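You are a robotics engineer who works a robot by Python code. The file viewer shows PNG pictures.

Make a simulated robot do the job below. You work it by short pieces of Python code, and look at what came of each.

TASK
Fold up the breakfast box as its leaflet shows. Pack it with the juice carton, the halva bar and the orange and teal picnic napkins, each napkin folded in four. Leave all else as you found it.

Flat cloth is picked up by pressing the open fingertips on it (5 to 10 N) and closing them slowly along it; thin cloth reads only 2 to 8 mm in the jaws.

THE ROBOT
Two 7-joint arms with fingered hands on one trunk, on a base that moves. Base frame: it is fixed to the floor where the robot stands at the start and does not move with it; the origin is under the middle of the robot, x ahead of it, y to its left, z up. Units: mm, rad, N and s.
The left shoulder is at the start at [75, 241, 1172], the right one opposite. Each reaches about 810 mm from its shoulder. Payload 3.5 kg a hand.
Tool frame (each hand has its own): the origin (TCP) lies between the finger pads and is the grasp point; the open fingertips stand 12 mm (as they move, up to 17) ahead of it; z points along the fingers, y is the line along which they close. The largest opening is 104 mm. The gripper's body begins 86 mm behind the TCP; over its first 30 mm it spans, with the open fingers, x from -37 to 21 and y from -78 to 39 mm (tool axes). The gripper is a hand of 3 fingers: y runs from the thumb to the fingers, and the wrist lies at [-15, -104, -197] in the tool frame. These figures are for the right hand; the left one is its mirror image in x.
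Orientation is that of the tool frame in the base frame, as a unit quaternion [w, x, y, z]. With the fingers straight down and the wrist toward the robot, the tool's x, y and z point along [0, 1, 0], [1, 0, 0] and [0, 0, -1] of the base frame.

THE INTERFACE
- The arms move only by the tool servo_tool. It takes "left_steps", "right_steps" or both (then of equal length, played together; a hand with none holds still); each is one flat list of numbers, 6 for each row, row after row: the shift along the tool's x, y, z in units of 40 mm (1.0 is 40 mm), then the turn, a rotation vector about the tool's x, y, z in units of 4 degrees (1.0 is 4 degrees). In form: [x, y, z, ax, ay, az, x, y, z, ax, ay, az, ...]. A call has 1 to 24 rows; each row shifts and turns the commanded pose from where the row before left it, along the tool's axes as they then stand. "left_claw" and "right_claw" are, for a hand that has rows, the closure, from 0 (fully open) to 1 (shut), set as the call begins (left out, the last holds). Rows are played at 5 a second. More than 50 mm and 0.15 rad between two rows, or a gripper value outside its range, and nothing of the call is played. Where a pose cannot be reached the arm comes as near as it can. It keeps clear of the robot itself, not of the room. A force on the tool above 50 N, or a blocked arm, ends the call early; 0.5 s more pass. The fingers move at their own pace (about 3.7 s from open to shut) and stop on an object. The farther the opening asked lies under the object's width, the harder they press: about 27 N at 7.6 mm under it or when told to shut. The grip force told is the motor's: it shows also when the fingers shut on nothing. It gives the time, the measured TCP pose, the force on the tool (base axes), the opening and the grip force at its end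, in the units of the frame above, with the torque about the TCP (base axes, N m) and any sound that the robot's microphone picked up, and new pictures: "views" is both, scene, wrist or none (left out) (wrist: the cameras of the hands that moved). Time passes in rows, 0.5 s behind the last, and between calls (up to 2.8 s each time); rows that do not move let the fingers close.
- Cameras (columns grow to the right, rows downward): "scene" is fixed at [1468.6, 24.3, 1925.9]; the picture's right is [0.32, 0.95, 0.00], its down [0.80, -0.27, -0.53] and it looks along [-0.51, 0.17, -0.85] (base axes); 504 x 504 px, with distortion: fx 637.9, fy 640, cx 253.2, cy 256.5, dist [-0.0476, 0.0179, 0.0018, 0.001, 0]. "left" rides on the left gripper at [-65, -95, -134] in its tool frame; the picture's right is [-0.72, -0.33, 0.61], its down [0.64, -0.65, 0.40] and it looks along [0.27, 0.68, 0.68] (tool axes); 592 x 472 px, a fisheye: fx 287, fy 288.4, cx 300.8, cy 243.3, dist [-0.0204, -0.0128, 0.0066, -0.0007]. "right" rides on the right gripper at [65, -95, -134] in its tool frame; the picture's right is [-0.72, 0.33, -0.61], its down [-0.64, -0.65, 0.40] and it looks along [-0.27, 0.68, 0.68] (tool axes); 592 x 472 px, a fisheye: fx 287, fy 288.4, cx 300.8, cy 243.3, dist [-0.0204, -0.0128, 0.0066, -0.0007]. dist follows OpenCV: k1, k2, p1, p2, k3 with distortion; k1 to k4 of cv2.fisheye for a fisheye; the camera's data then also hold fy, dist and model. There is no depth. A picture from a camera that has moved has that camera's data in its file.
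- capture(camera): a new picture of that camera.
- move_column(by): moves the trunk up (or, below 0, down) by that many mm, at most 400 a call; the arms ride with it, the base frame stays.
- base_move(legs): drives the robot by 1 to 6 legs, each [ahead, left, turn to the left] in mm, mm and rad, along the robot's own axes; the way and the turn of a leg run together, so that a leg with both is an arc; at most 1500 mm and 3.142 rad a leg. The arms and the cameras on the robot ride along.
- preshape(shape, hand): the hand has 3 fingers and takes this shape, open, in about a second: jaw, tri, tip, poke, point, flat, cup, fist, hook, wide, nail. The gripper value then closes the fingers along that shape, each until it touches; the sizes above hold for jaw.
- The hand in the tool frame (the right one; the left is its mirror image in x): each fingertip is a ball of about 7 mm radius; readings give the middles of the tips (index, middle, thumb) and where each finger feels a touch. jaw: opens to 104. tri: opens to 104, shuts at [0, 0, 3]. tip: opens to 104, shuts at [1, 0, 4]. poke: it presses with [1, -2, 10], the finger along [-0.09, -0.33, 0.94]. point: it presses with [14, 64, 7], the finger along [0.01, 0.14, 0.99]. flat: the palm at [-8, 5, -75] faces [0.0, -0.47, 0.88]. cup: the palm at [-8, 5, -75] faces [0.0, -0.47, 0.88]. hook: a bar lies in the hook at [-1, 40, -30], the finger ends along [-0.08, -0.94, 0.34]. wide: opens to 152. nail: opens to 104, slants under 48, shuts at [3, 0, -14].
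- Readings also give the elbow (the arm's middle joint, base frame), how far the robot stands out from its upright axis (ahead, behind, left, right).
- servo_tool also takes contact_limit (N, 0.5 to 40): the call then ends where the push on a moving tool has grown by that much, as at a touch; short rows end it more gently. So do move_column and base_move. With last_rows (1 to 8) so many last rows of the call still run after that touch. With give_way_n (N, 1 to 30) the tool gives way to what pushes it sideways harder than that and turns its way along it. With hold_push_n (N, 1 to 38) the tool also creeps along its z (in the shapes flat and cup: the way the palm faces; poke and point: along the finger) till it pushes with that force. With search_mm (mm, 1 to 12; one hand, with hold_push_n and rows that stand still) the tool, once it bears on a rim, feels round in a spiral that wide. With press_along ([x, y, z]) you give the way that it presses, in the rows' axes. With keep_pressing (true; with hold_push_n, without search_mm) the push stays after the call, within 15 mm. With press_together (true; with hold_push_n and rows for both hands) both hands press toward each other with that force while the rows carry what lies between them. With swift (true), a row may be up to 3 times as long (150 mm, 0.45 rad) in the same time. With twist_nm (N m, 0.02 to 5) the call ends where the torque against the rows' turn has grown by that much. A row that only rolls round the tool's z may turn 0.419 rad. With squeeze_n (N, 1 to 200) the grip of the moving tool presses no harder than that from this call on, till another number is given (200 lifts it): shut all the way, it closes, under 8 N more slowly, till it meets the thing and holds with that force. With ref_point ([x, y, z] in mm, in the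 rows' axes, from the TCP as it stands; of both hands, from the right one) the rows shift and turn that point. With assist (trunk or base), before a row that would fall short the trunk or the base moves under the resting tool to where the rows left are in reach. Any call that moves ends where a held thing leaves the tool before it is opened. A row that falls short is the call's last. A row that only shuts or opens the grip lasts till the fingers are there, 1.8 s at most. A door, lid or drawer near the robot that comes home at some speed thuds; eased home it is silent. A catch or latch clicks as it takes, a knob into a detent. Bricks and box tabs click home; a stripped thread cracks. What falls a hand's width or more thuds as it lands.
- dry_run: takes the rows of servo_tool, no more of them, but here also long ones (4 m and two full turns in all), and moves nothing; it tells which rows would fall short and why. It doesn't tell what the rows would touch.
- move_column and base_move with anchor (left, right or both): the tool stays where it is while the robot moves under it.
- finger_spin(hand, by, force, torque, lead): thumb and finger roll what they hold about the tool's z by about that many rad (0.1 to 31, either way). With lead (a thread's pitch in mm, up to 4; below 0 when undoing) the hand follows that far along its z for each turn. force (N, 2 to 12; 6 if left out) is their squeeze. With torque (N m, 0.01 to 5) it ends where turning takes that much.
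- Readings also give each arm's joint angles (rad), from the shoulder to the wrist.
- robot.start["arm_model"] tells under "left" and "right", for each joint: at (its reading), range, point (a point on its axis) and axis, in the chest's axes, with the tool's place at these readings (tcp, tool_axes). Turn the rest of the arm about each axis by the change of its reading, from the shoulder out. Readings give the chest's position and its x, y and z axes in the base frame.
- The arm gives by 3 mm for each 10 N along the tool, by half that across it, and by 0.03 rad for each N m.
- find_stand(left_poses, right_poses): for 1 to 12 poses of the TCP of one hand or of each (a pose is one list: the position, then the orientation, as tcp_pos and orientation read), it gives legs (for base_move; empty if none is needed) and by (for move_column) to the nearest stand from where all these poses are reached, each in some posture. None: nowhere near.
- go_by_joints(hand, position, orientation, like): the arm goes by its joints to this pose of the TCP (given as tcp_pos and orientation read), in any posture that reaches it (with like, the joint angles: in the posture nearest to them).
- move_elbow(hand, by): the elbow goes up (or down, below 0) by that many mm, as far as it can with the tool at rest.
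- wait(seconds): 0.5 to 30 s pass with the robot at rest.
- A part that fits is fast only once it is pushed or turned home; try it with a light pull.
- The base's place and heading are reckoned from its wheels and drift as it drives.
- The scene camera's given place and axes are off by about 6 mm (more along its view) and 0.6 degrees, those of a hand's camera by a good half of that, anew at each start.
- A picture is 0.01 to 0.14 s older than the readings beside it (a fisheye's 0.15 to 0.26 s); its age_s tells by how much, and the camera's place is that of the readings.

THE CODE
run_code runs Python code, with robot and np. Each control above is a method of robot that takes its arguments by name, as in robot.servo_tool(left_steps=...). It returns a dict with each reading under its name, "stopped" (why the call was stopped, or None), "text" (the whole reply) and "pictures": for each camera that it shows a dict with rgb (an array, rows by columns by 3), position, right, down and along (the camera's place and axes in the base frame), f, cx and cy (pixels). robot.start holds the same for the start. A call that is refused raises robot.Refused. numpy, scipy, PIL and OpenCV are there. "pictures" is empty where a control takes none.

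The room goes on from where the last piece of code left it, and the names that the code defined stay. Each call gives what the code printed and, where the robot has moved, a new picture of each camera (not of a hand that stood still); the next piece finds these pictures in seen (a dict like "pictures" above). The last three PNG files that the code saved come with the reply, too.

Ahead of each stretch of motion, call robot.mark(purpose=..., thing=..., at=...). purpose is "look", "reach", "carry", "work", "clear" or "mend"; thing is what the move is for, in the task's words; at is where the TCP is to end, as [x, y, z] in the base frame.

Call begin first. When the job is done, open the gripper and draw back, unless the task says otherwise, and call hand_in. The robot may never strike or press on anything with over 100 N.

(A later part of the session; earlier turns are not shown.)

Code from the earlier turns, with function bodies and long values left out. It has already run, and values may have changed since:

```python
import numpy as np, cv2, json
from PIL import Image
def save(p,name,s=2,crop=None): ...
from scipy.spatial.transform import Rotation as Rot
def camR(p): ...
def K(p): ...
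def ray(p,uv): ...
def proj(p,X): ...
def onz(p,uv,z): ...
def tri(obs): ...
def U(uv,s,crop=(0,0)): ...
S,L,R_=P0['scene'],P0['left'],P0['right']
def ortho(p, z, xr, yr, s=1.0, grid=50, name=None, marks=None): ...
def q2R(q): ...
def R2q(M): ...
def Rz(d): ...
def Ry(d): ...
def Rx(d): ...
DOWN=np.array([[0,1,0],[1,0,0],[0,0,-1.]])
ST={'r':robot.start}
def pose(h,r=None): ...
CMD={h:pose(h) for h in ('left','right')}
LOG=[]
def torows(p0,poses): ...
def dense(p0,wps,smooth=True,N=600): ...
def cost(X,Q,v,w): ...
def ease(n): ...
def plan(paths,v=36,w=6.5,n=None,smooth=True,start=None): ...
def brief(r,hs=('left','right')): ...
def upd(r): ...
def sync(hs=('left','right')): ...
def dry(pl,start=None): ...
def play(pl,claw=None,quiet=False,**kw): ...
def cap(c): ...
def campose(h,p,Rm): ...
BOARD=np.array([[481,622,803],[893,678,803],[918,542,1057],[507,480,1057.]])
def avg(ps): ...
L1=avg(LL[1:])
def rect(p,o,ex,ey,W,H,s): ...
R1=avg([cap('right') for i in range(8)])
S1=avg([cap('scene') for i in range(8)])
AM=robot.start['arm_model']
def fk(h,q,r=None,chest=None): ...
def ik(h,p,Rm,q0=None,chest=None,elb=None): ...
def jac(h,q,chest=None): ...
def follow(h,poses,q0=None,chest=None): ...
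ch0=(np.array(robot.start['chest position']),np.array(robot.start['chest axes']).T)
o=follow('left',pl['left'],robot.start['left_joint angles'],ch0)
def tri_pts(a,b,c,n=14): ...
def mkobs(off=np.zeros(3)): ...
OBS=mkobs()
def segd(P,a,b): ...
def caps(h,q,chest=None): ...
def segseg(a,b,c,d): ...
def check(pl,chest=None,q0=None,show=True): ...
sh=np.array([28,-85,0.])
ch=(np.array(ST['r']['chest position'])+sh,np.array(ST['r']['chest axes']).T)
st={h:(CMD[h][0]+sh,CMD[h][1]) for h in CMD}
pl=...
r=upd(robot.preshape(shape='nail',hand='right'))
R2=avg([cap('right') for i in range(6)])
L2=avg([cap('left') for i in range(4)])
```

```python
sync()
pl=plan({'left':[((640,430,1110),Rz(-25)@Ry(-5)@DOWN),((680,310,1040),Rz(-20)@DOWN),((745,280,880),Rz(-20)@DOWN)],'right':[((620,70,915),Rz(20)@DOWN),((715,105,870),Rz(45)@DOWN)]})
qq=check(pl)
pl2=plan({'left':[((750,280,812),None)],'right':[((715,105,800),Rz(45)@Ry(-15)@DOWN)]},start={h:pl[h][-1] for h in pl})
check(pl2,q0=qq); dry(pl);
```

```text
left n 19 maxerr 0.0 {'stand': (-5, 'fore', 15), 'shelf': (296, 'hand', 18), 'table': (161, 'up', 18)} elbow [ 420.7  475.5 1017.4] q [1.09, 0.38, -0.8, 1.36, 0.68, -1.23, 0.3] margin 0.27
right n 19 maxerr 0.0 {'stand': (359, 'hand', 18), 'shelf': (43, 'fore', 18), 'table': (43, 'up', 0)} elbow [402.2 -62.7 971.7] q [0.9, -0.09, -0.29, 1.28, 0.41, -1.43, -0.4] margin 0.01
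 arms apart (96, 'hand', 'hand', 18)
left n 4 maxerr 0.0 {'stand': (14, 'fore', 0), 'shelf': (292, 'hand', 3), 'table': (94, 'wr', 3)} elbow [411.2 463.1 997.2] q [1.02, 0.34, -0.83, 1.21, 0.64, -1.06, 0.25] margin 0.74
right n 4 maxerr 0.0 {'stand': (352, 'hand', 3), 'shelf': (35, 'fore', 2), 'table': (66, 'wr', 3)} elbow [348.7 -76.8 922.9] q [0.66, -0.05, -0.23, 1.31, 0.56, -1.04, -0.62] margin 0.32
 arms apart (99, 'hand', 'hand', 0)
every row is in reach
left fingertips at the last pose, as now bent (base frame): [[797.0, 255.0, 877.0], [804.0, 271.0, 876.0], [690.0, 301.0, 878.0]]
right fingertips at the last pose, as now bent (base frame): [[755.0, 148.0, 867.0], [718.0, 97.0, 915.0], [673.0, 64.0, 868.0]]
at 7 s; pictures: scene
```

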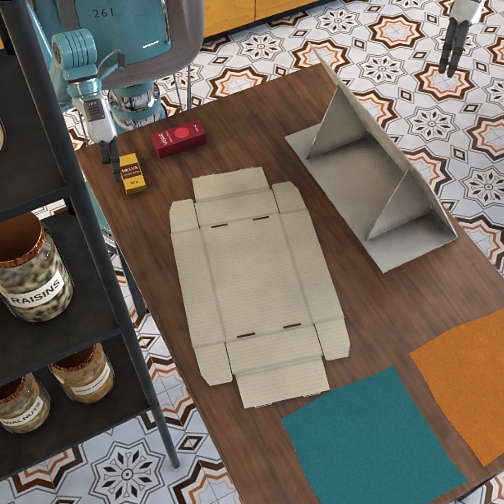

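```python
def overlay(p,P,name,s=2.5,crop=None,lines=None):
    im=p['rgb']; c=(0,0) if crop is None else crop
    if crop is not None: im=im[crop[1]:crop[3],crop[0]:crop[2]]
    im=cv2.resize(np.ascontiguousarray(im),None,fx=s,fy=s,interpolation=cv2.INTER_CUBIC)
    f=lambda X:((proj(p,X)-np.array(c[:2])+0.5)*s-0.5)
    if P is not None:
        for u in f(P): cv2.circle(im,(int(round(u[0])),int(round(u[1]))),2,(0,255,0),-1)
    for ln in (lines or []):
        col=(255,0,255)
        if isinstance(ln,tuple): ln,col=ln
        ln=np.array(ln,float); X=np.concatenate([np.linspace(ln[i],ln[i+1],12) for i in range(len(ln)-1)])
        cv2.polylines(im,[(f(X)*16).round().astype(np.int32)],False,col,1,cv2.LINE_AA,4)
    if name: Image.fromarray(im).save(name)
    return im
overlay(R2,np.r_[OBS['shelf'],OBS['stand']],'r.png'); overlay(L2,np.r_[OBS['shelf'],OBS['stand']],'l.png')
for w1,w2 in [(((620,420,1110),Rz(-25)@DOWN),((620,260,1040),Rz(-20)@DOWN)),(((600,420,1115),Rz(-10)@Ry(-30)@DOWN),((640,260,1000),Rz(-10)@Ry(-30)@DOWN)),(((600,420,1115),Rz(-20)@Rx(-25)@Ry(-25)@DOWN),((640,260,1000),Rz(-10)@Rx(-25)@Ry(-20)@DOWN)),(((600,420,1115),Rz(-20)@Rx(25)@Ry(-25)@DOWN),((640,260,1000),Rz(-10)@Rx(25)@Ry(-20)@DOWN))]:
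    check(plan({'left':[w1,w2,((745,280,880),Rz(-20)@DOWN)]}))
```

```text
left n 21 maxerr 0.0 {'stand': (3, 'fore', 18), 'shelf': (288, 'hand', 14), 'table': (162, 'wr', 20)} elbow [ 421.9  478.9 1021.3] q [1.1, 0.39, -0.83, 1.36, 0.7, -1.22, 0.32] margin 0.16
 arms apart (126, 'cam', 'cam', 15)
left n 21 maxerr 0.0 {'stand': (3, 'fore', 20), 'shelf': (296, 'hand', 20), 'table': (120, 'up', 14)} elbow [ 422.8  481.6 1024.6] q [1.12, 0.4, -0.86, 1.36, 0.71, -1.21, 0.33] margin 0.05
 arms apart (86, 'cam', 'cam', 14)
left n 22 maxerr 0.0 {'stand': (6, 'fore', 20), 'shelf': (296, 'hand', 21), 'table': (113, 'up', 15)} elbow [ 421.6  478.2 1020.4] q [1.1, 0.39, -0.83, 1.36, 0.69, -1.22, 0.31] margin 0.22
 arms apart (137, 'cam', 'cam', 15)
left n 21 maxerr 0.0 {'stand': (9, 'fore', 20), 'shelf': (267, 'hand', 14), 'table': (148, 'up', 16)} elbow [ 420.6  475.3 1017.1] q [1.09, 0.38, -0.8, 1.36, 0.68, -1.24, 0.3] margin 0.07
 arms apart (56, 'cam', 'cam', 14)
at 7 s; pictures: r.png, l.png
```

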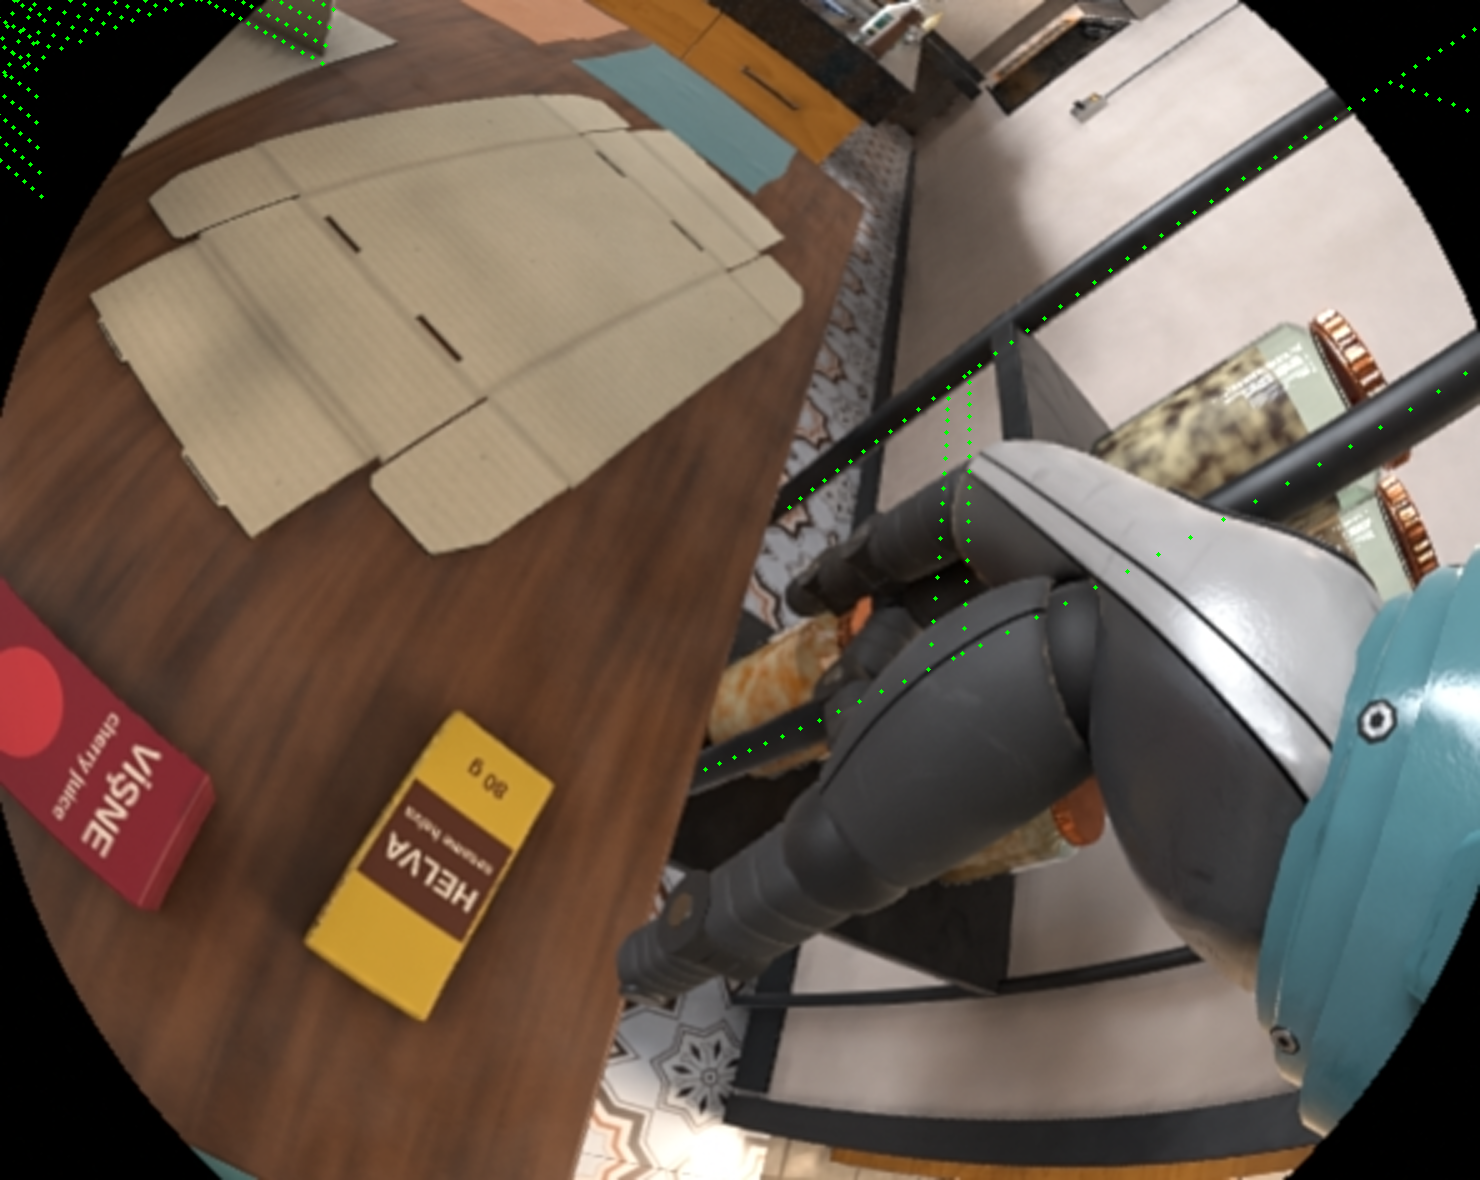

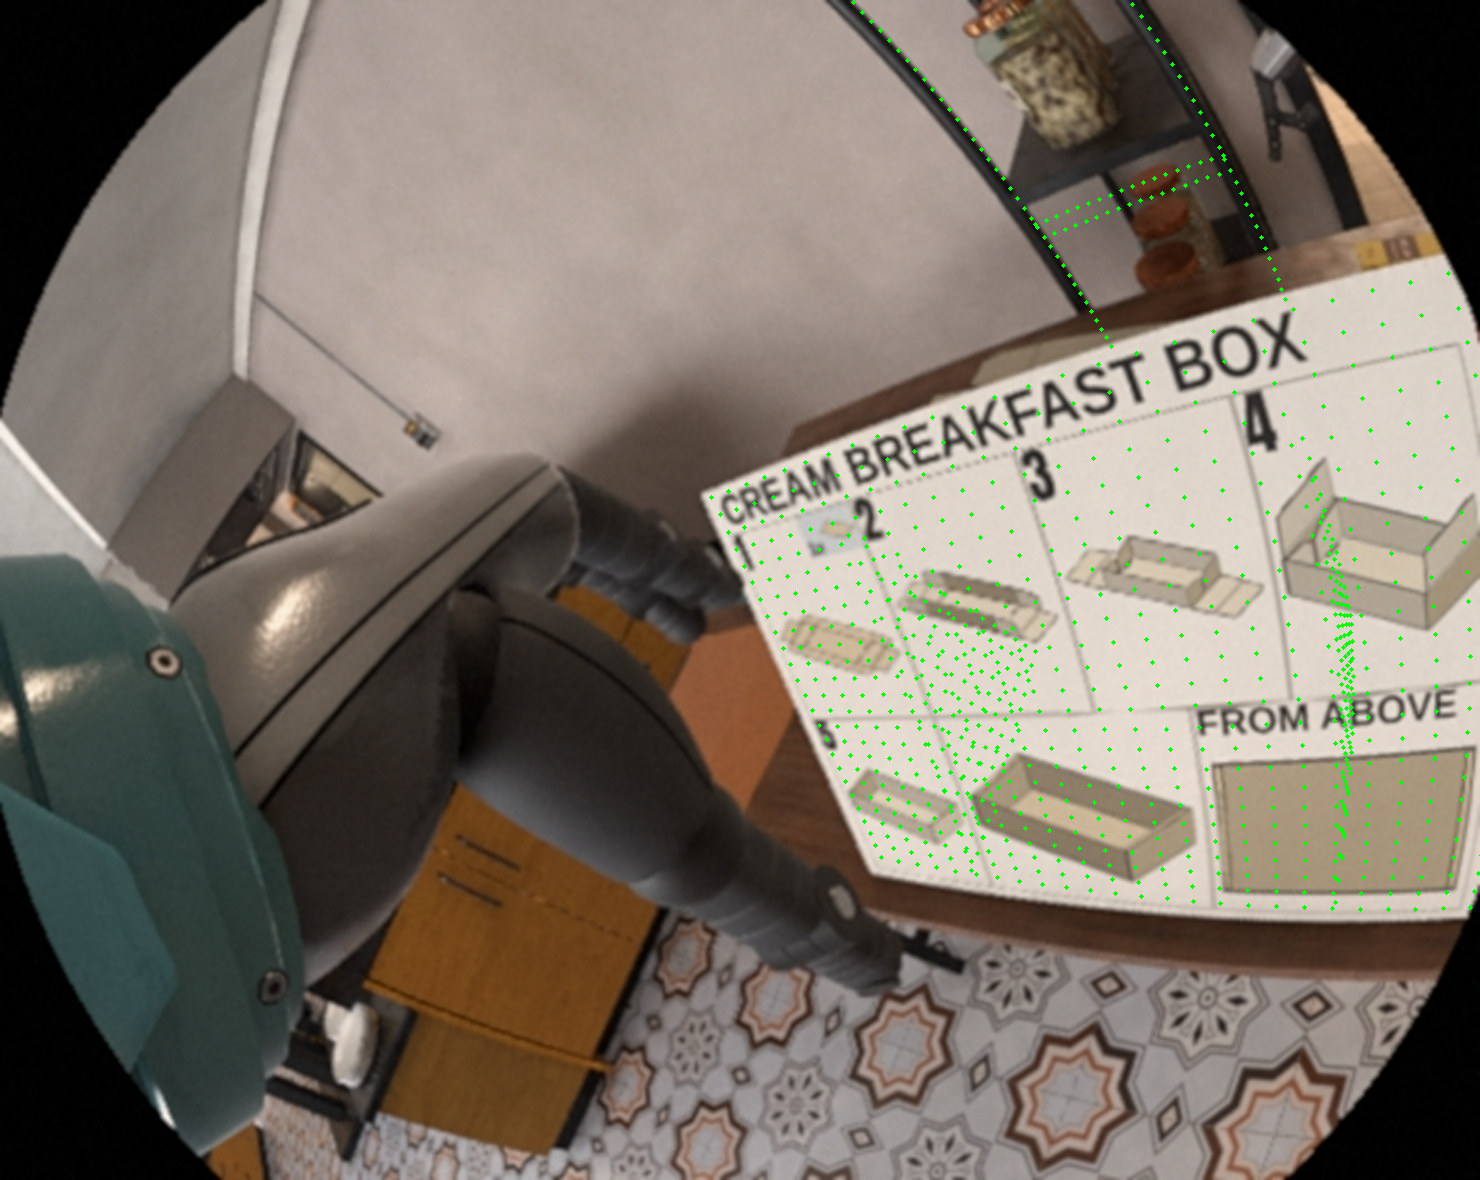

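```python
pl=plan({'left':[((620,430,1112),Rz(-25)@DOWN),((640,280,1010),Rz(-20)@DOWN)],'right':[((620,75,915),Rz(20)@DOWN),((715,115,865),Rz(42)@DOWN)]})
qq=check(pl)
p_,R_l=pl['left'][-1]
for el in ([350,420,950],[350,400,900]):
    q,e,a,J=ik('left',p_,R_l,qq['left'],elb=np.array(el)); print(np.round(q,2).tolist(),e,J[3])
    check(plan({'left':[((750,280,815),None)]},start={'left':(p_,R_l)}),q0={'left':q,'right':qq['right']})
```

```text
left n 15 maxerr 0.0 {'stand': (19, 'fore', 14), 'shelf': (307, 'hand', 14), 'table': (190, 'up', 14)} elbow [ 417.3  518.3 1046. ] q [1.16, 0.52, -0.71, 1.94, 0.82, -1.7, 0.57] margin 0.19
right n 15 maxerr 0.0 {'stand': (351, 'hand', 14), 'shelf': (57, 'fore', 14), 'table': (43, 'up', 0)} elbow [399.1 -55.8 969.5] q [0.89, -0.11, -0.31, 1.28, 0.36, -1.4, -0.34] margin 0.01
 arms apart (146, 'hand', 'wr', 14)
[0.94, 0.15, -0.3, 1.94, 0.42, -1.97, 0.18] 0.023907719976452795 [409.1 419.4 980.7]
left n 8 maxerr 0.0 {'stand': (58, 'fore', 1), 'shelf': (292, 'hand', 7), 'table': (97, 'wr', 7)} elbow [392.7 405.5 960.5] q [0.86, 0.11, -0.36, 1.22, 0.35, -1.21, -0.04] margin 0.08
 arms apart (84, 'hand', 'hand', 4)
[0.92, 0.06, -0.23, 1.94, 0.33, -2.01, 0.09] 0.03688867585470139 [406.4 396.3 974.5]
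left n 8 maxerr 0.0 {'stand': (71, 'fore', 2), 'shelf': (292, 'hand', 7), 'table': (93, 'up', 4)} elbow [389.7 391.  956.5] q [0.84, 0.05, -0.27, 1.22, 0.28, -1.23, -0.1] margin 0.05
 arms apart (84, 'hand', 'hand', 4)
at 7 s; pictures: none, as the robot has not moved
```

```python
pl=plan({'left':[((620,430,1112),Rz(-25)@DOWN),((640,270,1015),Rz(-20)@DOWN)],'right':[((620,75,915),Rz(20)@DOWN),((715,115,865),Rz(42)@DOWN)]})
check(pl)
robot.mark(purpose='reach',thing='breakfast box',at=[715,115,865])
r=play(pl,claw={'right':0.72,'left':0.6})
if not r['stopped']:
    r=upd(robot.move_elbow(hand='left',by=-62)); brief(r)
print(r['right_fingertips'],r['left_fingertips'])
R3=avg([cap('right') for i in range(6)]); L3=avg([cap('left') for i in range(6)]); S3=avg([cap('scene') for i in range(4)])
save(R3,'r.png',6,(200,170,440,430)); save(L3,'l.png',2.5)
```

```text
left n 15 maxerr 0.0 {'stand': (18, 'fore', 14), 'shelf': (297, 'hand', 14), 'table': (194, 'up', 14)} elbow [ 423.1  510.9 1049.5] q [1.18, 0.5, -0.72, 1.93, 0.81, -1.72, 0.59] margin 0.19
right n 15 maxerr 0.0 {'stand': (351, 'hand', 14), 'shelf': (57, 'fore', 14), 'table': (43, 'up', 0)} elbow [399.1 -55.8 969.5] q [0.89, -0.11, -0.31, 1.28, 0.36, -1.4, -0.34] margin 0.01
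 arms apart (139, 'hand', 'wr', 14)
t=10.9 stopped=None
 left p=[ 639.8  269.6 1014.7] err=[-0.2 -0.4 -0.3]/0.2deg F=[-0.6, 0.6, 1.3] w=42.5 g=0.0 el=[424.0, 524.0, 1066.0]
 right p=[714.8 114.8 865. ] err=[-0.2 -0.2  0. ]/0.3deg F=[-0.3, -0.1, 0.2] w=29.4 g=0.1 el=[426.0, -126.0, 1001.0]
  * left joints allow a turn about the tool's z of: [2.269, -2.793]
  * right joints allow a turn about the tool's z of: [1.745, -0.873]
t=12.0 stopped=None
 left p=[ 640.   269.7 1015. ] err=[ 0.  -0.3  0. ]/0.2deg F=[-0.4, 0.5, 0.2] w=42.5 g=0.1 el=[419.0, 462.0, 1008.0]
 right p=[714.9 114.7 865.1] err=[-0.1 -0.3  0.1]/0.2deg F=[-0.3, -0.1, 0.0] w=29.4 g=0.1 el=[426.0, -126.0, 1001.0]
[[2.1, 21.5, -14.1], [-8.8, -4.1, -47.3], [1.4, -21.7, -14.6]] [[-6.0, 27.3, 3.9], [11.2, 27.9, 4.0], [0.0, -29.4, 2.7]]
at 12 s; pictures: scene, right, left, r.png, l.png
```

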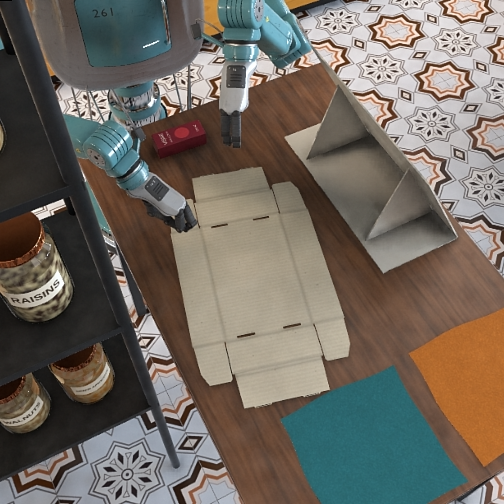

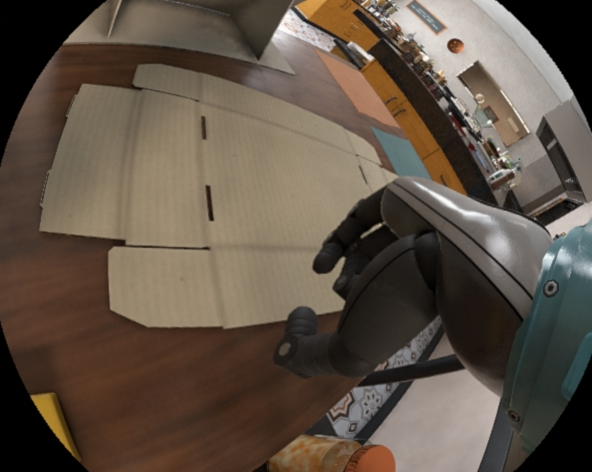

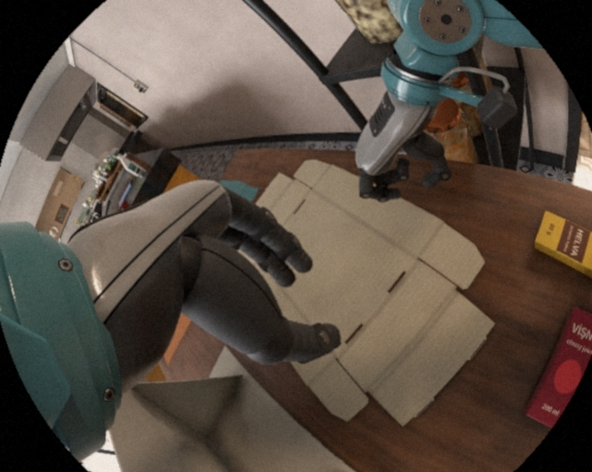

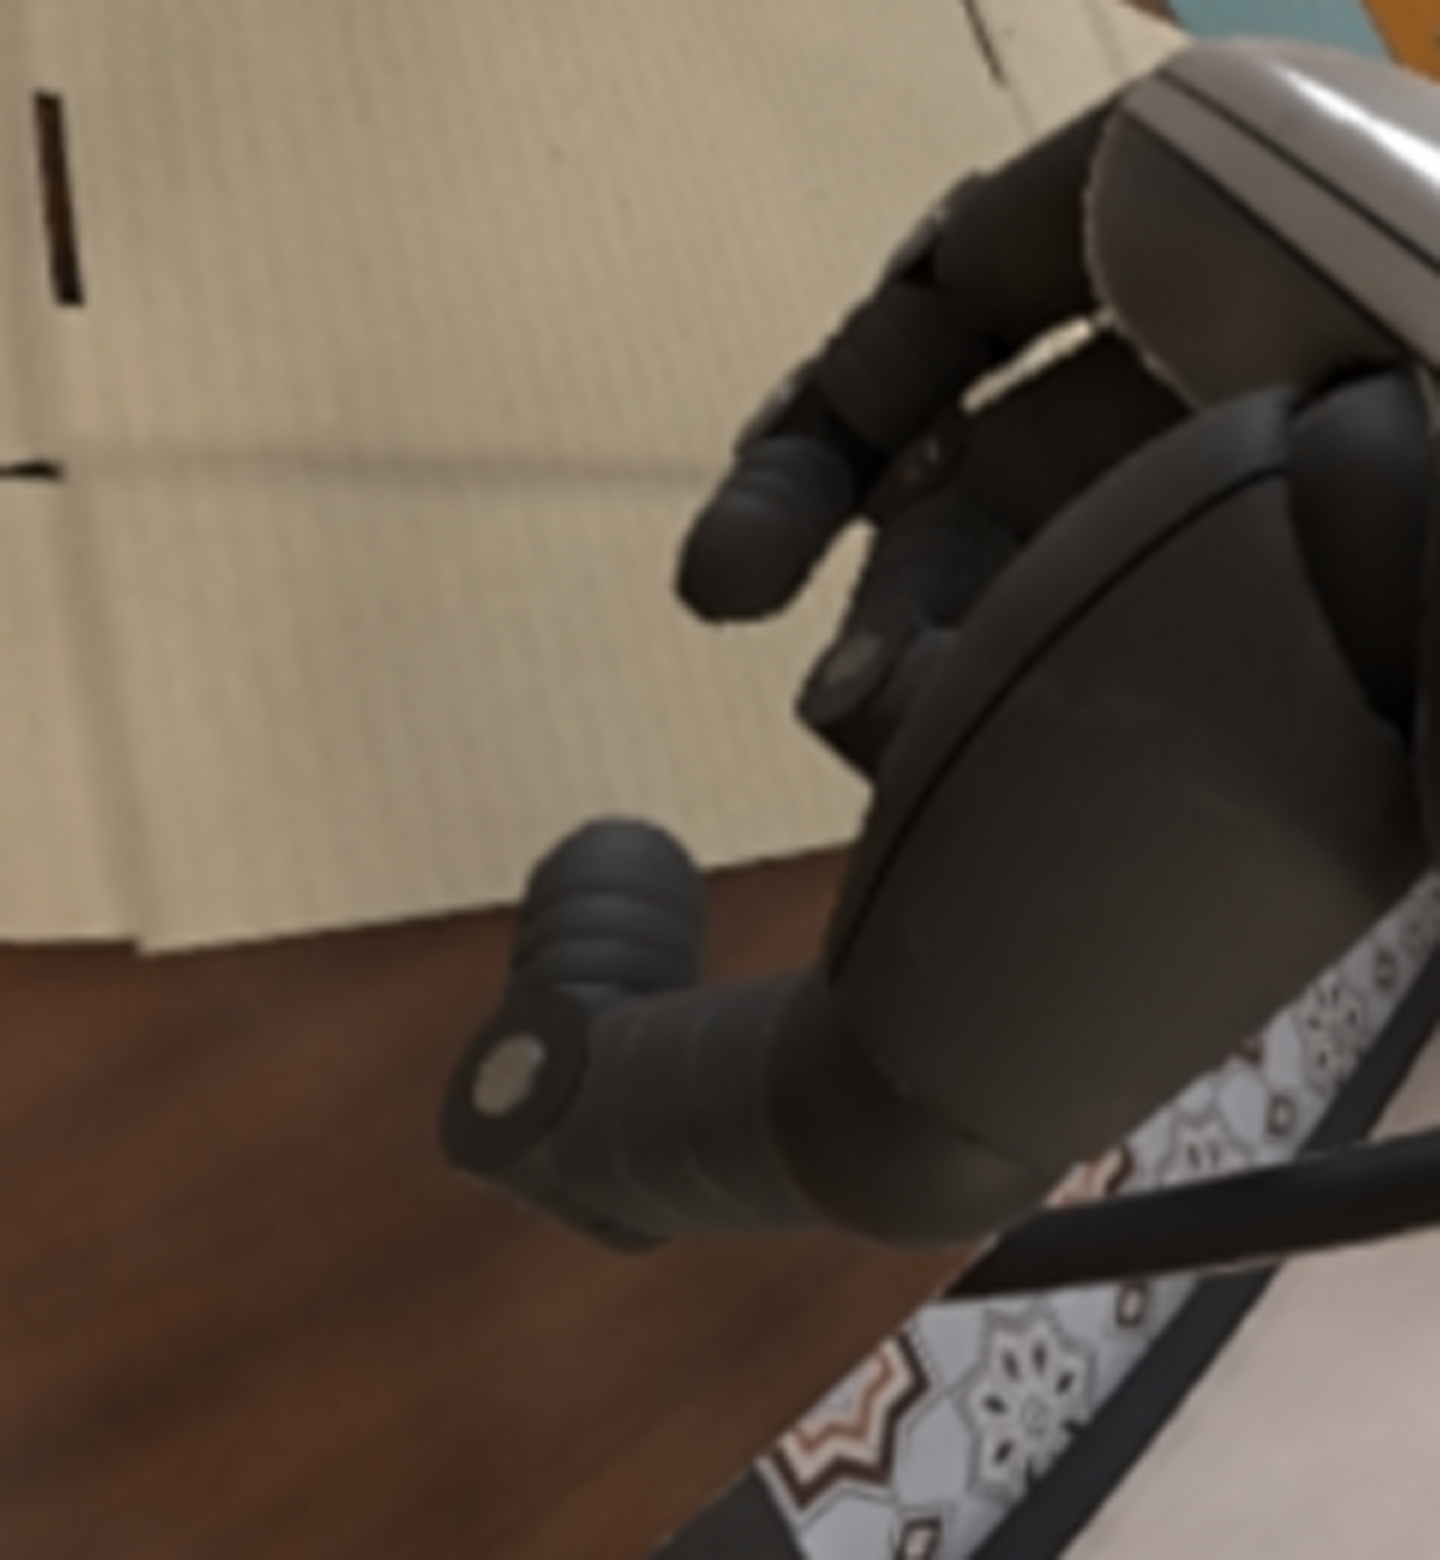

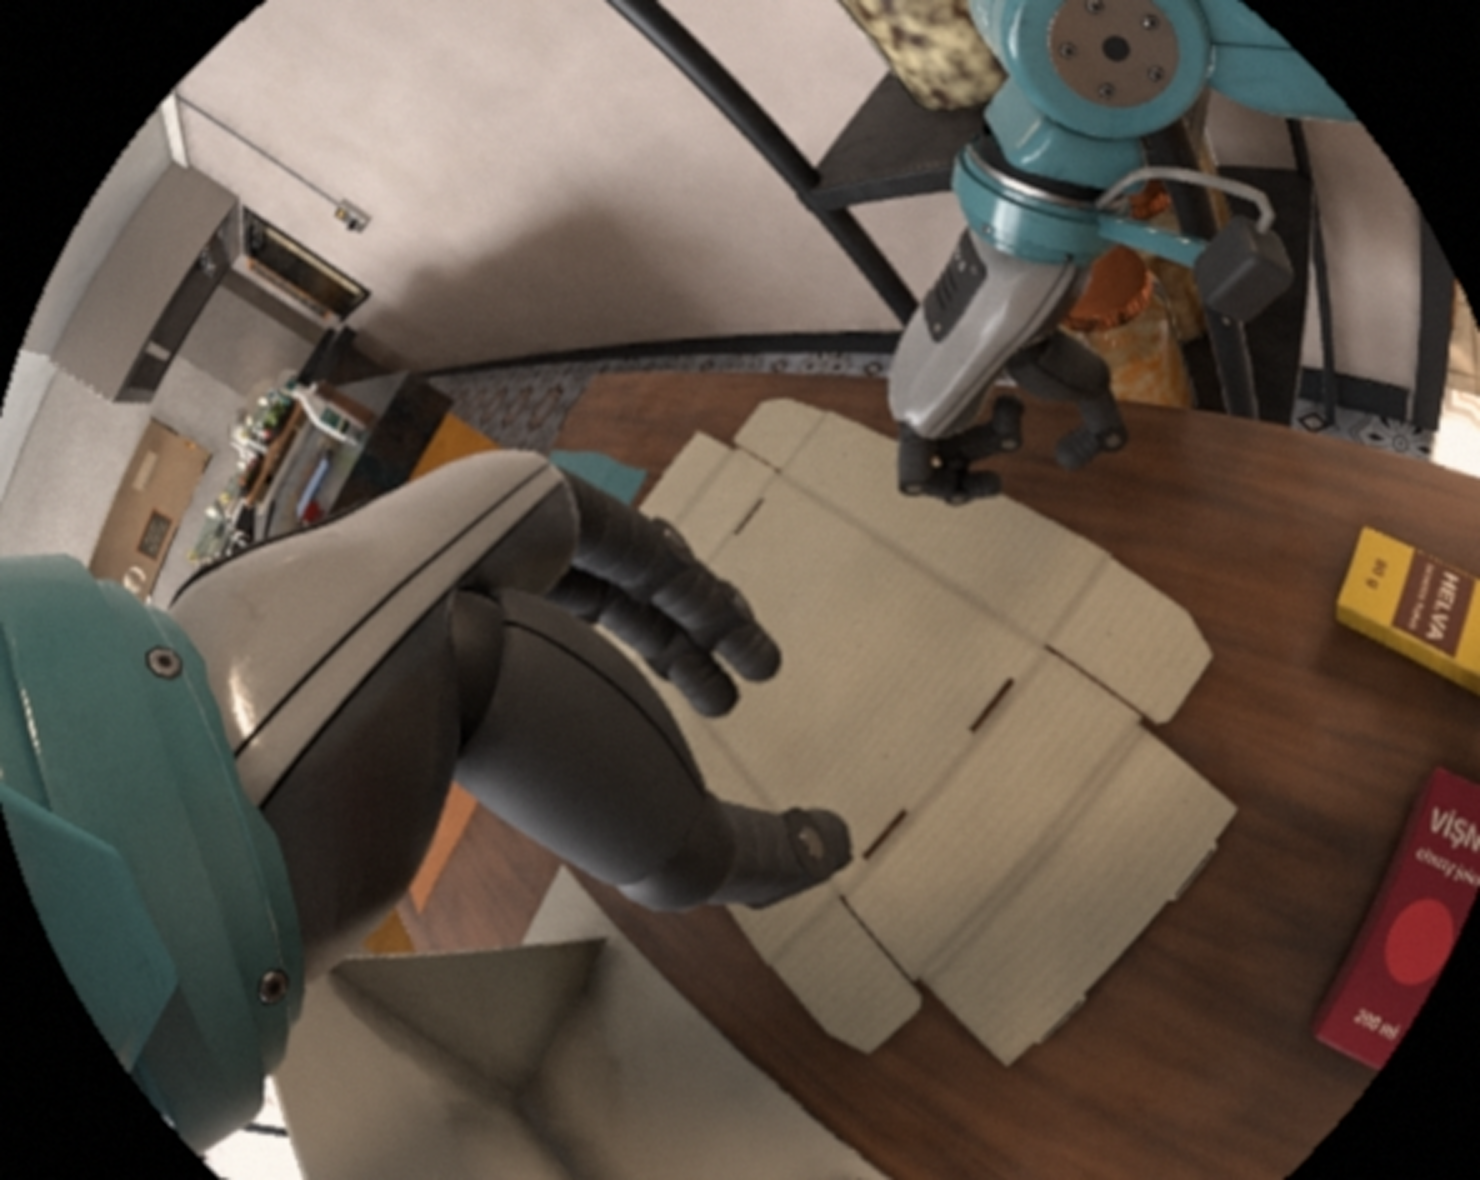

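```python
def tips(h,r=None):
    r=r or ST['r']; p,Rm=pose(h,r); return p+np.array(r[h+'_fingertips'])@Rm.T
def ring(p,c,rad=7):
    d=c-p['position']; d/=np.linalg.norm(d); a=np.cross(d,[0.3,0.2,1]); a/=np.linalg.norm(a); b=np.cross(d,a)
    return [c+rad*(a*np.cos(t)+b*np.sin(t)) for t in np.linspace(0,2*np.pi,17)]
RD3=dict(ST['r'])
a=overlay(R3,None,None,7,(260,230,370,370),[ring(R3,c) for c in tips('right')])
b=overlay(L3,None,None,7,(250,230,360,370),[ring(L3,c) for c in tips('left')])
Image.fromarray(np.hstack([a,b])).save('r.png')
overlay(L3,None,'l.png',9,(340,110,480,230),[ring(L3,c) for c in tips('right')])
overlay(S3,None,'s.png',9,(140,90,280,250),[ring(S3,c) for c in np.r_[tips('right'),tips('left')]]);
```

```text
at 12 s; pictures: r.png, l.png, s.png
```

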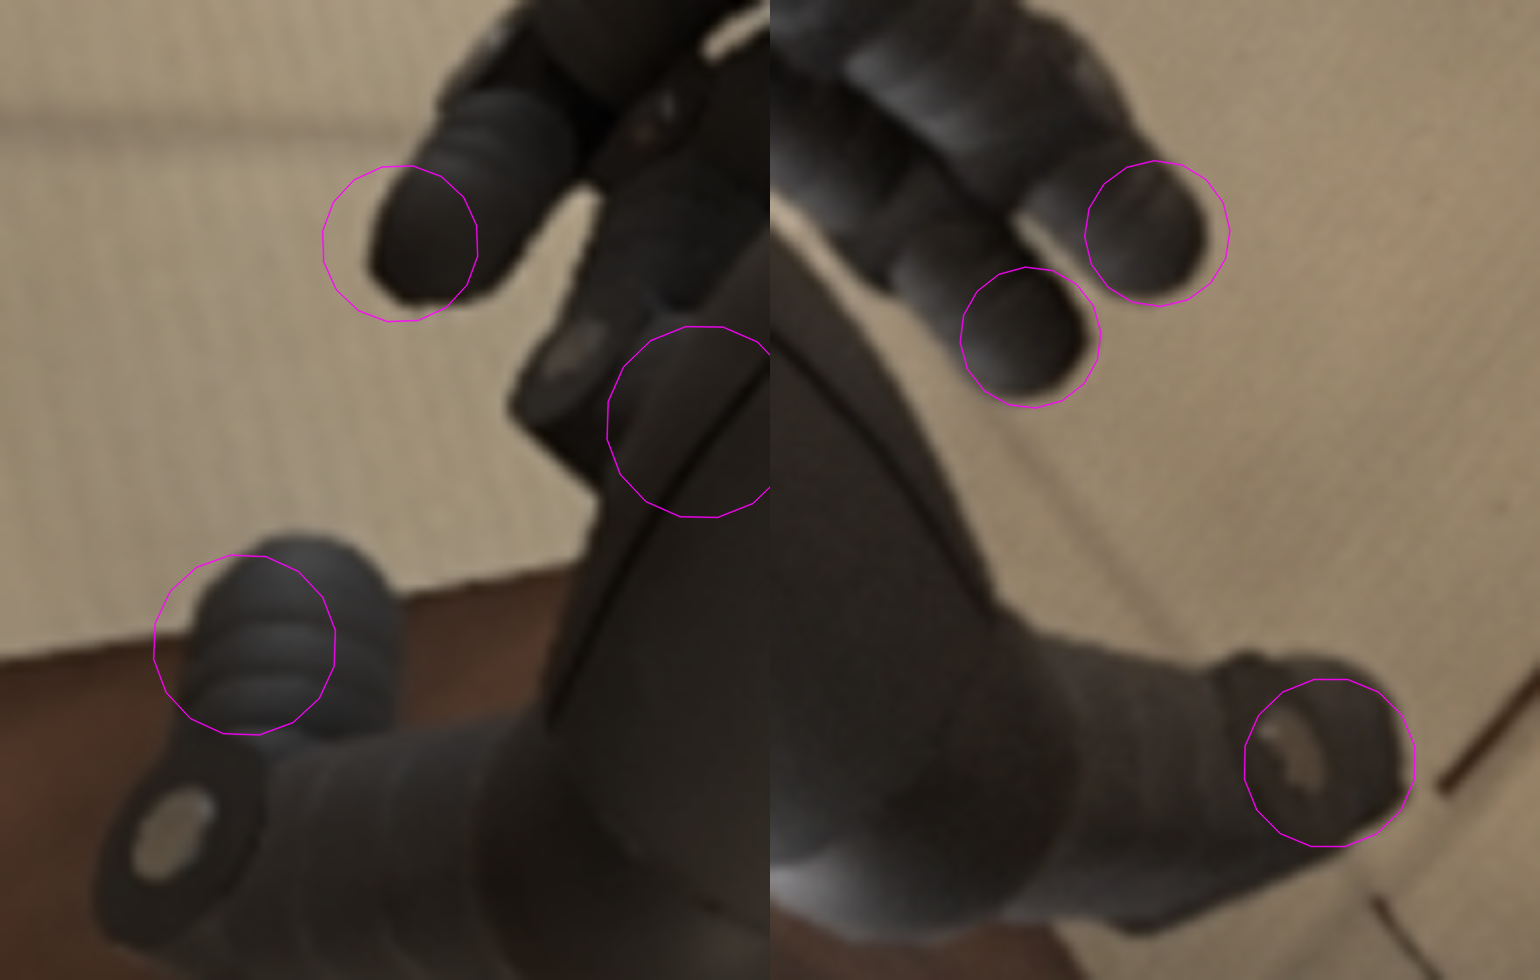

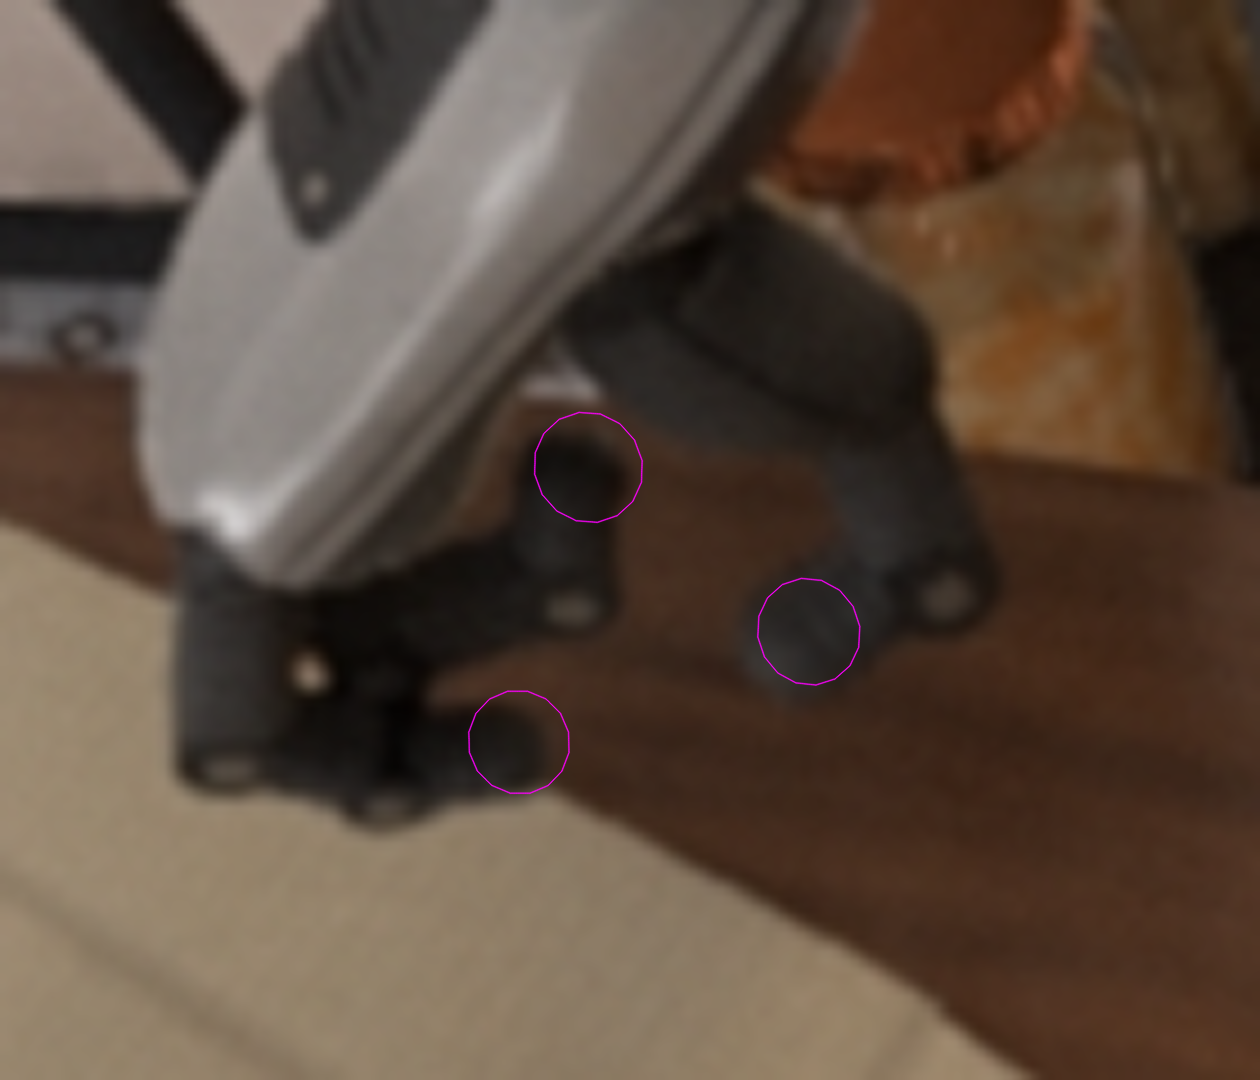

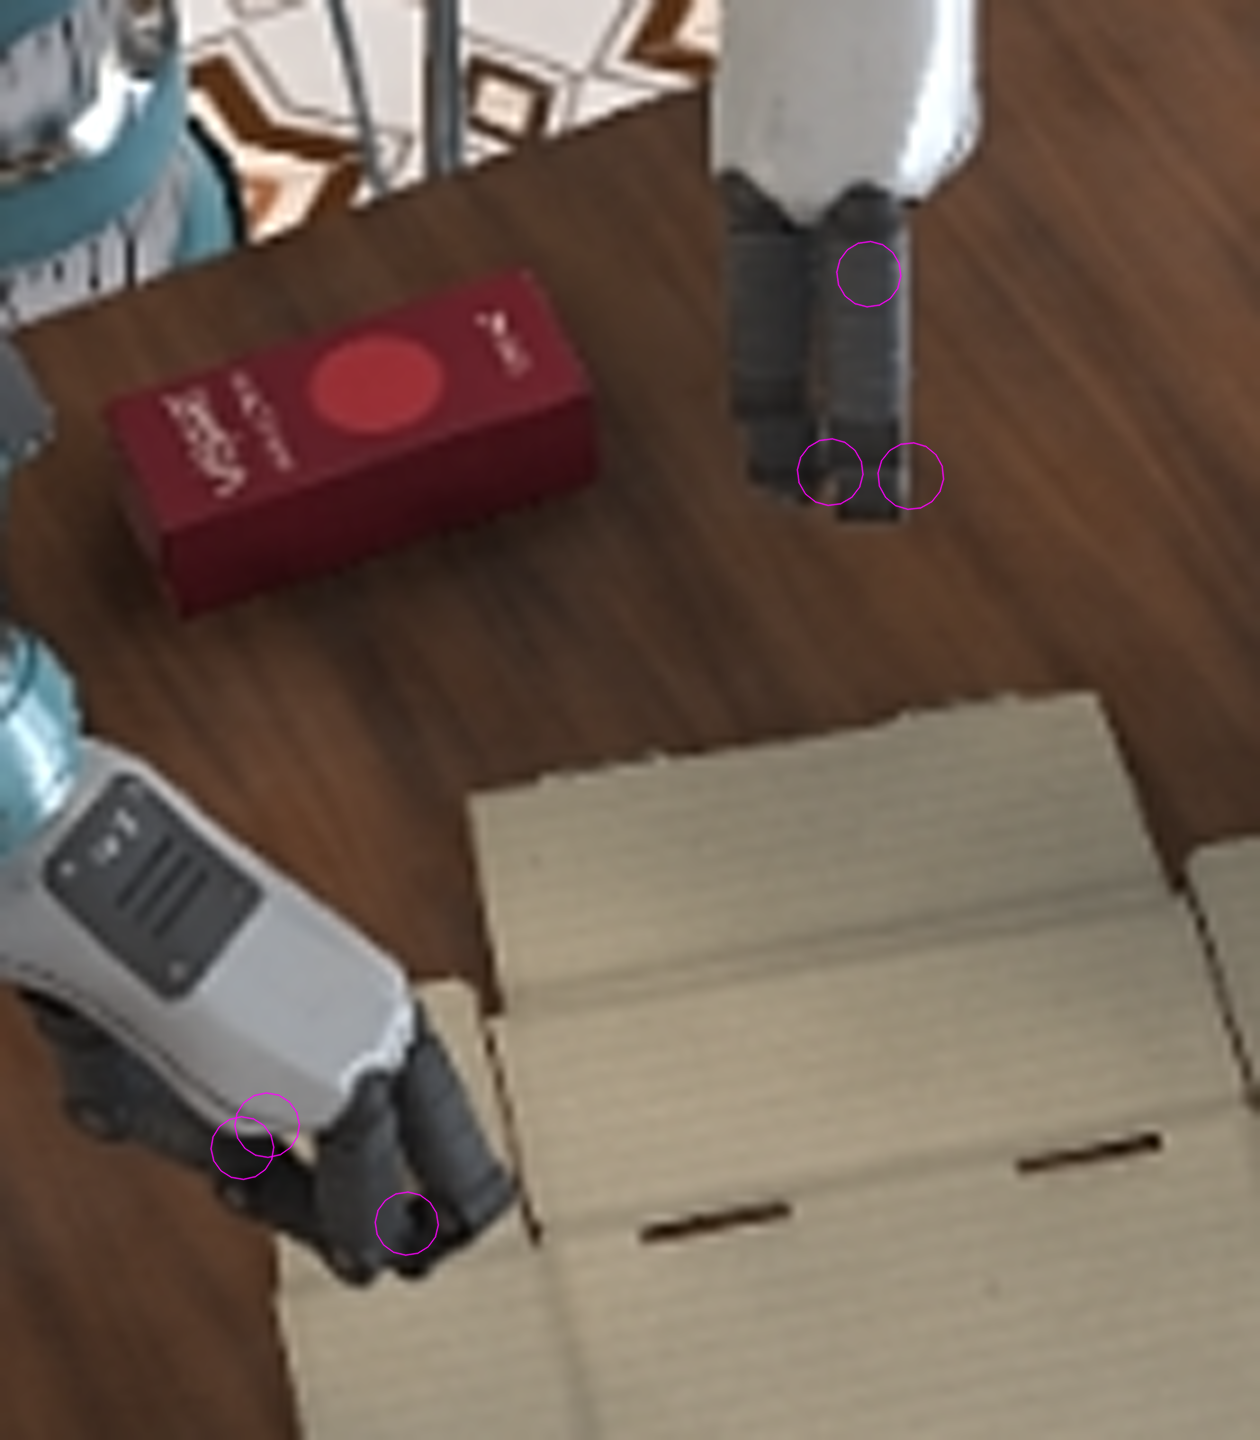

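```python
from scipy.ndimage import gaussian_filter, map_coordinates
def patch(p,c,z,hw=14,s=2.0):
    g=np.arange(-hw,hw+1e-6,1/s); X,Y=np.meshgrid(c[0]+g,c[1]+g,indexing='ij')
    uv=proj(p,np.c_[X.ravel(),Y.ravel(),np.full(X.size,z)])
    H,W=p['rgb'].shape[:2]
    if uv[:,0].min()<1 or uv[:,1].min()<1 or uv[:,0].max()>W-2 or uv[:,1].max()>H-2: return None
    if 'gray' not in p: p['gray']=p['rgb'].astype(np.float32).mean(2)
    return map_coordinates(p['gray'],[uv[:,1],uv[:,0]],order=3).reshape(X.shape).astype(np.float32)
def match(ref,c,z,p,c0,z2=None,hw=11,sr=16,s=2.0):
    z2=z if z2 is None else z2
    a=patch(ref,c,z,hw,s); b=patch(p,c0,z2,hw+sr,s)
    if a is None or b is None: return None
    m=cv2.matchTemplate(gaussian_filter(b,1.5),gaussian_filter(a,1.5),cv2.TM_CCOEFF_NORMED); i,j=np.unravel_index(m.argmax(),m.shape)
    if min(i,j)==0 or max(i,j)==m.shape[0]-1: return None
    di=0.5*(m[i-1,j]-m[i+1,j])/(m[i-1,j]-2*m[i,j]+m[i+1,j]); dj=0.5*(m[i,j-1]-m[i,j+1])/(m[i,j-1]-2*m[i,j]+m[i,j+1])
    X=np.array([c0[0]+(i+di)/s-sr,c0[1]+(j+dj)/s-sr,z2]); return proj(p,X)[0],float(m[i,j]),X
o2=lambda c,r_:(1140-r_/2.6,450-c/2.6)
KP={'sNL0':o2(346,1116),'sNL1':o2(438,1125),'sNR0':o2(582,1141),'sNR1':o2(676,1151),'sFL0':o2(416,434),'sFL1':o2(509,443),'sFR0':o2(653,459),'sFR1':o2(746,469),
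'cNL':o2(281,1119),'cNR':o2(738,1166),'cFL':o2(354,413),'cFR':o2(811,462),'iNL':o2(264,1473),'iNR':o2(683,1523),'iFL':o2(408,64),'iFR':o2(827,108),
'eNL0':o2(140,1316),'eNL1':o2(250,1329),'eNR0':o2(724,1381),'eNR1':o2(836,1394),'eFL0':o2(259,192),'eFL1':o2(367,204),'eFR0':o2(840,256),'eFR1':o2(949,267),
'gNL':o2(270,1297),'gNR':o2(712,1345),'gFL':o2(380,237),'gFR':o2(825,287)}
VIEWS={'S':(S1,'scene',-1),'L0':(L,'left',0),'R0':(R_,'right',0),'R1':(R1,'right',1),'R2':(R2,'right',2),'R3':(R3,'right',2),'L3':(L3,'left',2)}
OB=[]
for k,c in KP.items():
    OB.append(('S',k,proj(S1,[c[0],c[1],803])[0])); row=k
    for vn,(p,cn,bi) in VIEWS.items():
        if vn=='S': continue
        m=match(S1,c,803,p,(c[0]+8,c[1]+7),sr=12)
        if m is not None and m[1]>0.85: OB.append((vn,k,m[0])); row+='  %s(%.1f,%.1f|%.2f)'%(vn,m[2][0]-c[0],m[2][1]-c[1],m[1])
    print(row)
```

```text
sNL0  L0(4.3,9.2|0.96)  R0(10.9,9.6|0.96)  R1(9.3,7.6|0.98)  R2(8.8,8.7|0.97)  R3(9.0,12.6|0.98)
sNL1  L0(4.8,10.2|0.97)  R0(11.0,9.4|0.98)  R1(9.5,7.5|0.99)  R2(8.8,8.7|0.99)  R3(9.1,12.1|0.99)  L3(4.9,9.6|0.98)
sNR0  L0(5.9,9.8|0.97)  R0(11.4,8.2|0.97)  R1(10.1,6.1|0.99)  R2(9.5,7.4|0.99)  R3(9.4,10.8|0.99)  L3(6.0,9.8|0.98)
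sNR1  L0(6.0,10.3|0.97)  R0(11.2,8.0|0.96)  R1(9.8,6.1|0.98)  R2(9.4,7.6|0.98)  R3(9.3,10.5|0.98)  L3(6.1,10.2|0.97)
sFL0  L0(2.9,11.6|0.86)  R1(12.3,8.0|0.87)  R2(11.6,8.6|0.89)  R3(13.3,13.2|0.92)
sFL1  L0(2.9,12.2|0.88)  R0(12.7,7.6|0.86)  R1(11.8,7.1|0.89)  R2(11.2,8.8|0.90)  R3(12.9,12.2|0.93)
sFR0  L0(4.2,11.4|0.88)  R1(12.5,6.5|0.88)  R2(12.0,7.8|0.91)  L3(3.8,11.9|0.93)
sFR1  R1(12.5,6.1|0.86)  R2(12.0,7.0|0.89)  L3(4.0,11.9|0.92)
cNL  L0(4.5,9.5|0.95)  R0(10.8,9.6|0.88)  R1(9.2,8.1|0.97)  R2(8.3,9.3|0.97)  R3(8.5,13.5|0.94)  L3(2.6,9.8|0.89)
cNR  L0(6.9,10.2|0.94)  R0(10.1,8.2|0.94)  R1(8.5,5.8|0.96)  R2(9.1,7.1|0.97)  R3(8.7,10.0|0.96)  L3(6.2,10.2|0.97)
cFL  L0(1.3,10.6|0.87)  R1(9.1,8.0|0.91)  R2(7.5,8.8|0.86)  R3(10.7,13.0|0.89)
cFR  R1(12.7,6.2|0.89)  R2(11.8,7.3|0.91)  L3(2.6,12.5|0.88)
iNL  L0(4.9,9.3|0.99)  R0(18.0,11.5|0.92)  R1(7.7,8.3|0.99)  R2(7.0,9.8|0.99)  R3(6.0,14.0|0.99)  L3(5.1,8.7|0.99)
iNR  L0(7.2,9.9|1.00)  R0(10.6,8.5|0.99)  R1(8.6,6.1|0.99)  R2(8.2,7.3|0.99)  R3(7.5,10.6|0.98)  L3(7.4,9.4|0.99)
iFL  L0(3.7,10.1|0.85)  R1(17.5,6.9|0.85)
iFR  L0(7.0,10.7|0.93)  R0(17.2,8.9|0.93)  R1(15.7,5.2|0.94)  R2(15.2,6.9|0.95)  L3(3.7,11.8|0.95)
eNL0  L0(4.4,9.4|0.99)  R0(9.2,2.9|0.96)  R1(8.4,8.9|0.99)  R2(7.8,10.6|0.99)  R3(7.2,14.9|0.99)  L3(4.5,9.0|1.00)
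eNL1  L0(4.6,9.7|0.98)  R0(10.3,10.3|0.96)  R1(8.4,8.2|0.98)  R2(7.8,9.4|0.98)  R3(7.7,13.7|0.98)  L3(4.7,9.1|0.98)
eNR0  L0(7.1,9.9|0.99)  R0(10.9,8.0|0.98)  R1(9.2,5.6|0.99)  R2(8.9,6.9|0.99)  R3(8.2,9.9|0.99)  L3(7.3,9.5|0.99)
eNR1  L0(7.5,9.8|0.99)  R0(11.5,7.6|0.99)  R1(9.4,5.0|0.99)  R2(9.1,6.5|0.99)  R3(8.5,9.0|0.99)  L3(8.0,9.5|1.00)
eFL0  L0(4.6,10.8|0.92)  R0(17.0,11.0|0.91)  R1(14.5,10.7|0.93)  R2(14.0,10.7|0.94)  R3(16.3,15.5|0.94)
eFL1  L0(2.6,11.2|0.92)  R0(15.3,9.5|0.89)  R1(14.8,8.3|0.94)  R2(13.7,9.9|0.94)  R3(15.4,13.4|0.94)
eFR0  L0(6.4,11.1|0.93)  R0(17.1,6.6|0.90)  R1(14.7,5.1|0.94)  R2(14.5,6.6|0.94)  L3(4.2,12.0|0.95)
eFR1  L0(7.2,11.4|0.93)  R0(16.4,6.7|0.93)  R1(15.5,4.2|0.94)  R2(14.9,7.1|0.94)  L3(5.6,12.0|0.95)
gNL  L0(4.5,9.5|0.97)  R0(10.4,10.0|0.94)  R1(8.0,8.2|0.96)  R2(7.4,9.4|0.97)  R3(7.3,13.6|0.96)  L3(4.7,9.1|0.97)
gNR  L0(6.7,10.0|0.97)  R0(10.9,8.1|0.95)  R1(9.1,5.7|0.97)  R2(8.4,7.0|0.97)  R3(7.9,9.9|0.97)  L3(7.0,9.7|0.97)
gFL  L0(-0.2,10.7|0.94)  R1(10.3,8.0|0.94)  R2(10.6,9.5|0.95)  R3(13.3,13.0|0.95)
gFR  L0(3.2,11.7|0.90)  R0(12.7,6.4|0.86)  R1(10.3,5.8|0.93)  R2(11.8,7.1|0.92)  L3(1.9,12.3|0.92)
at 12 s; pictures: none, as the robot has not moved
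```

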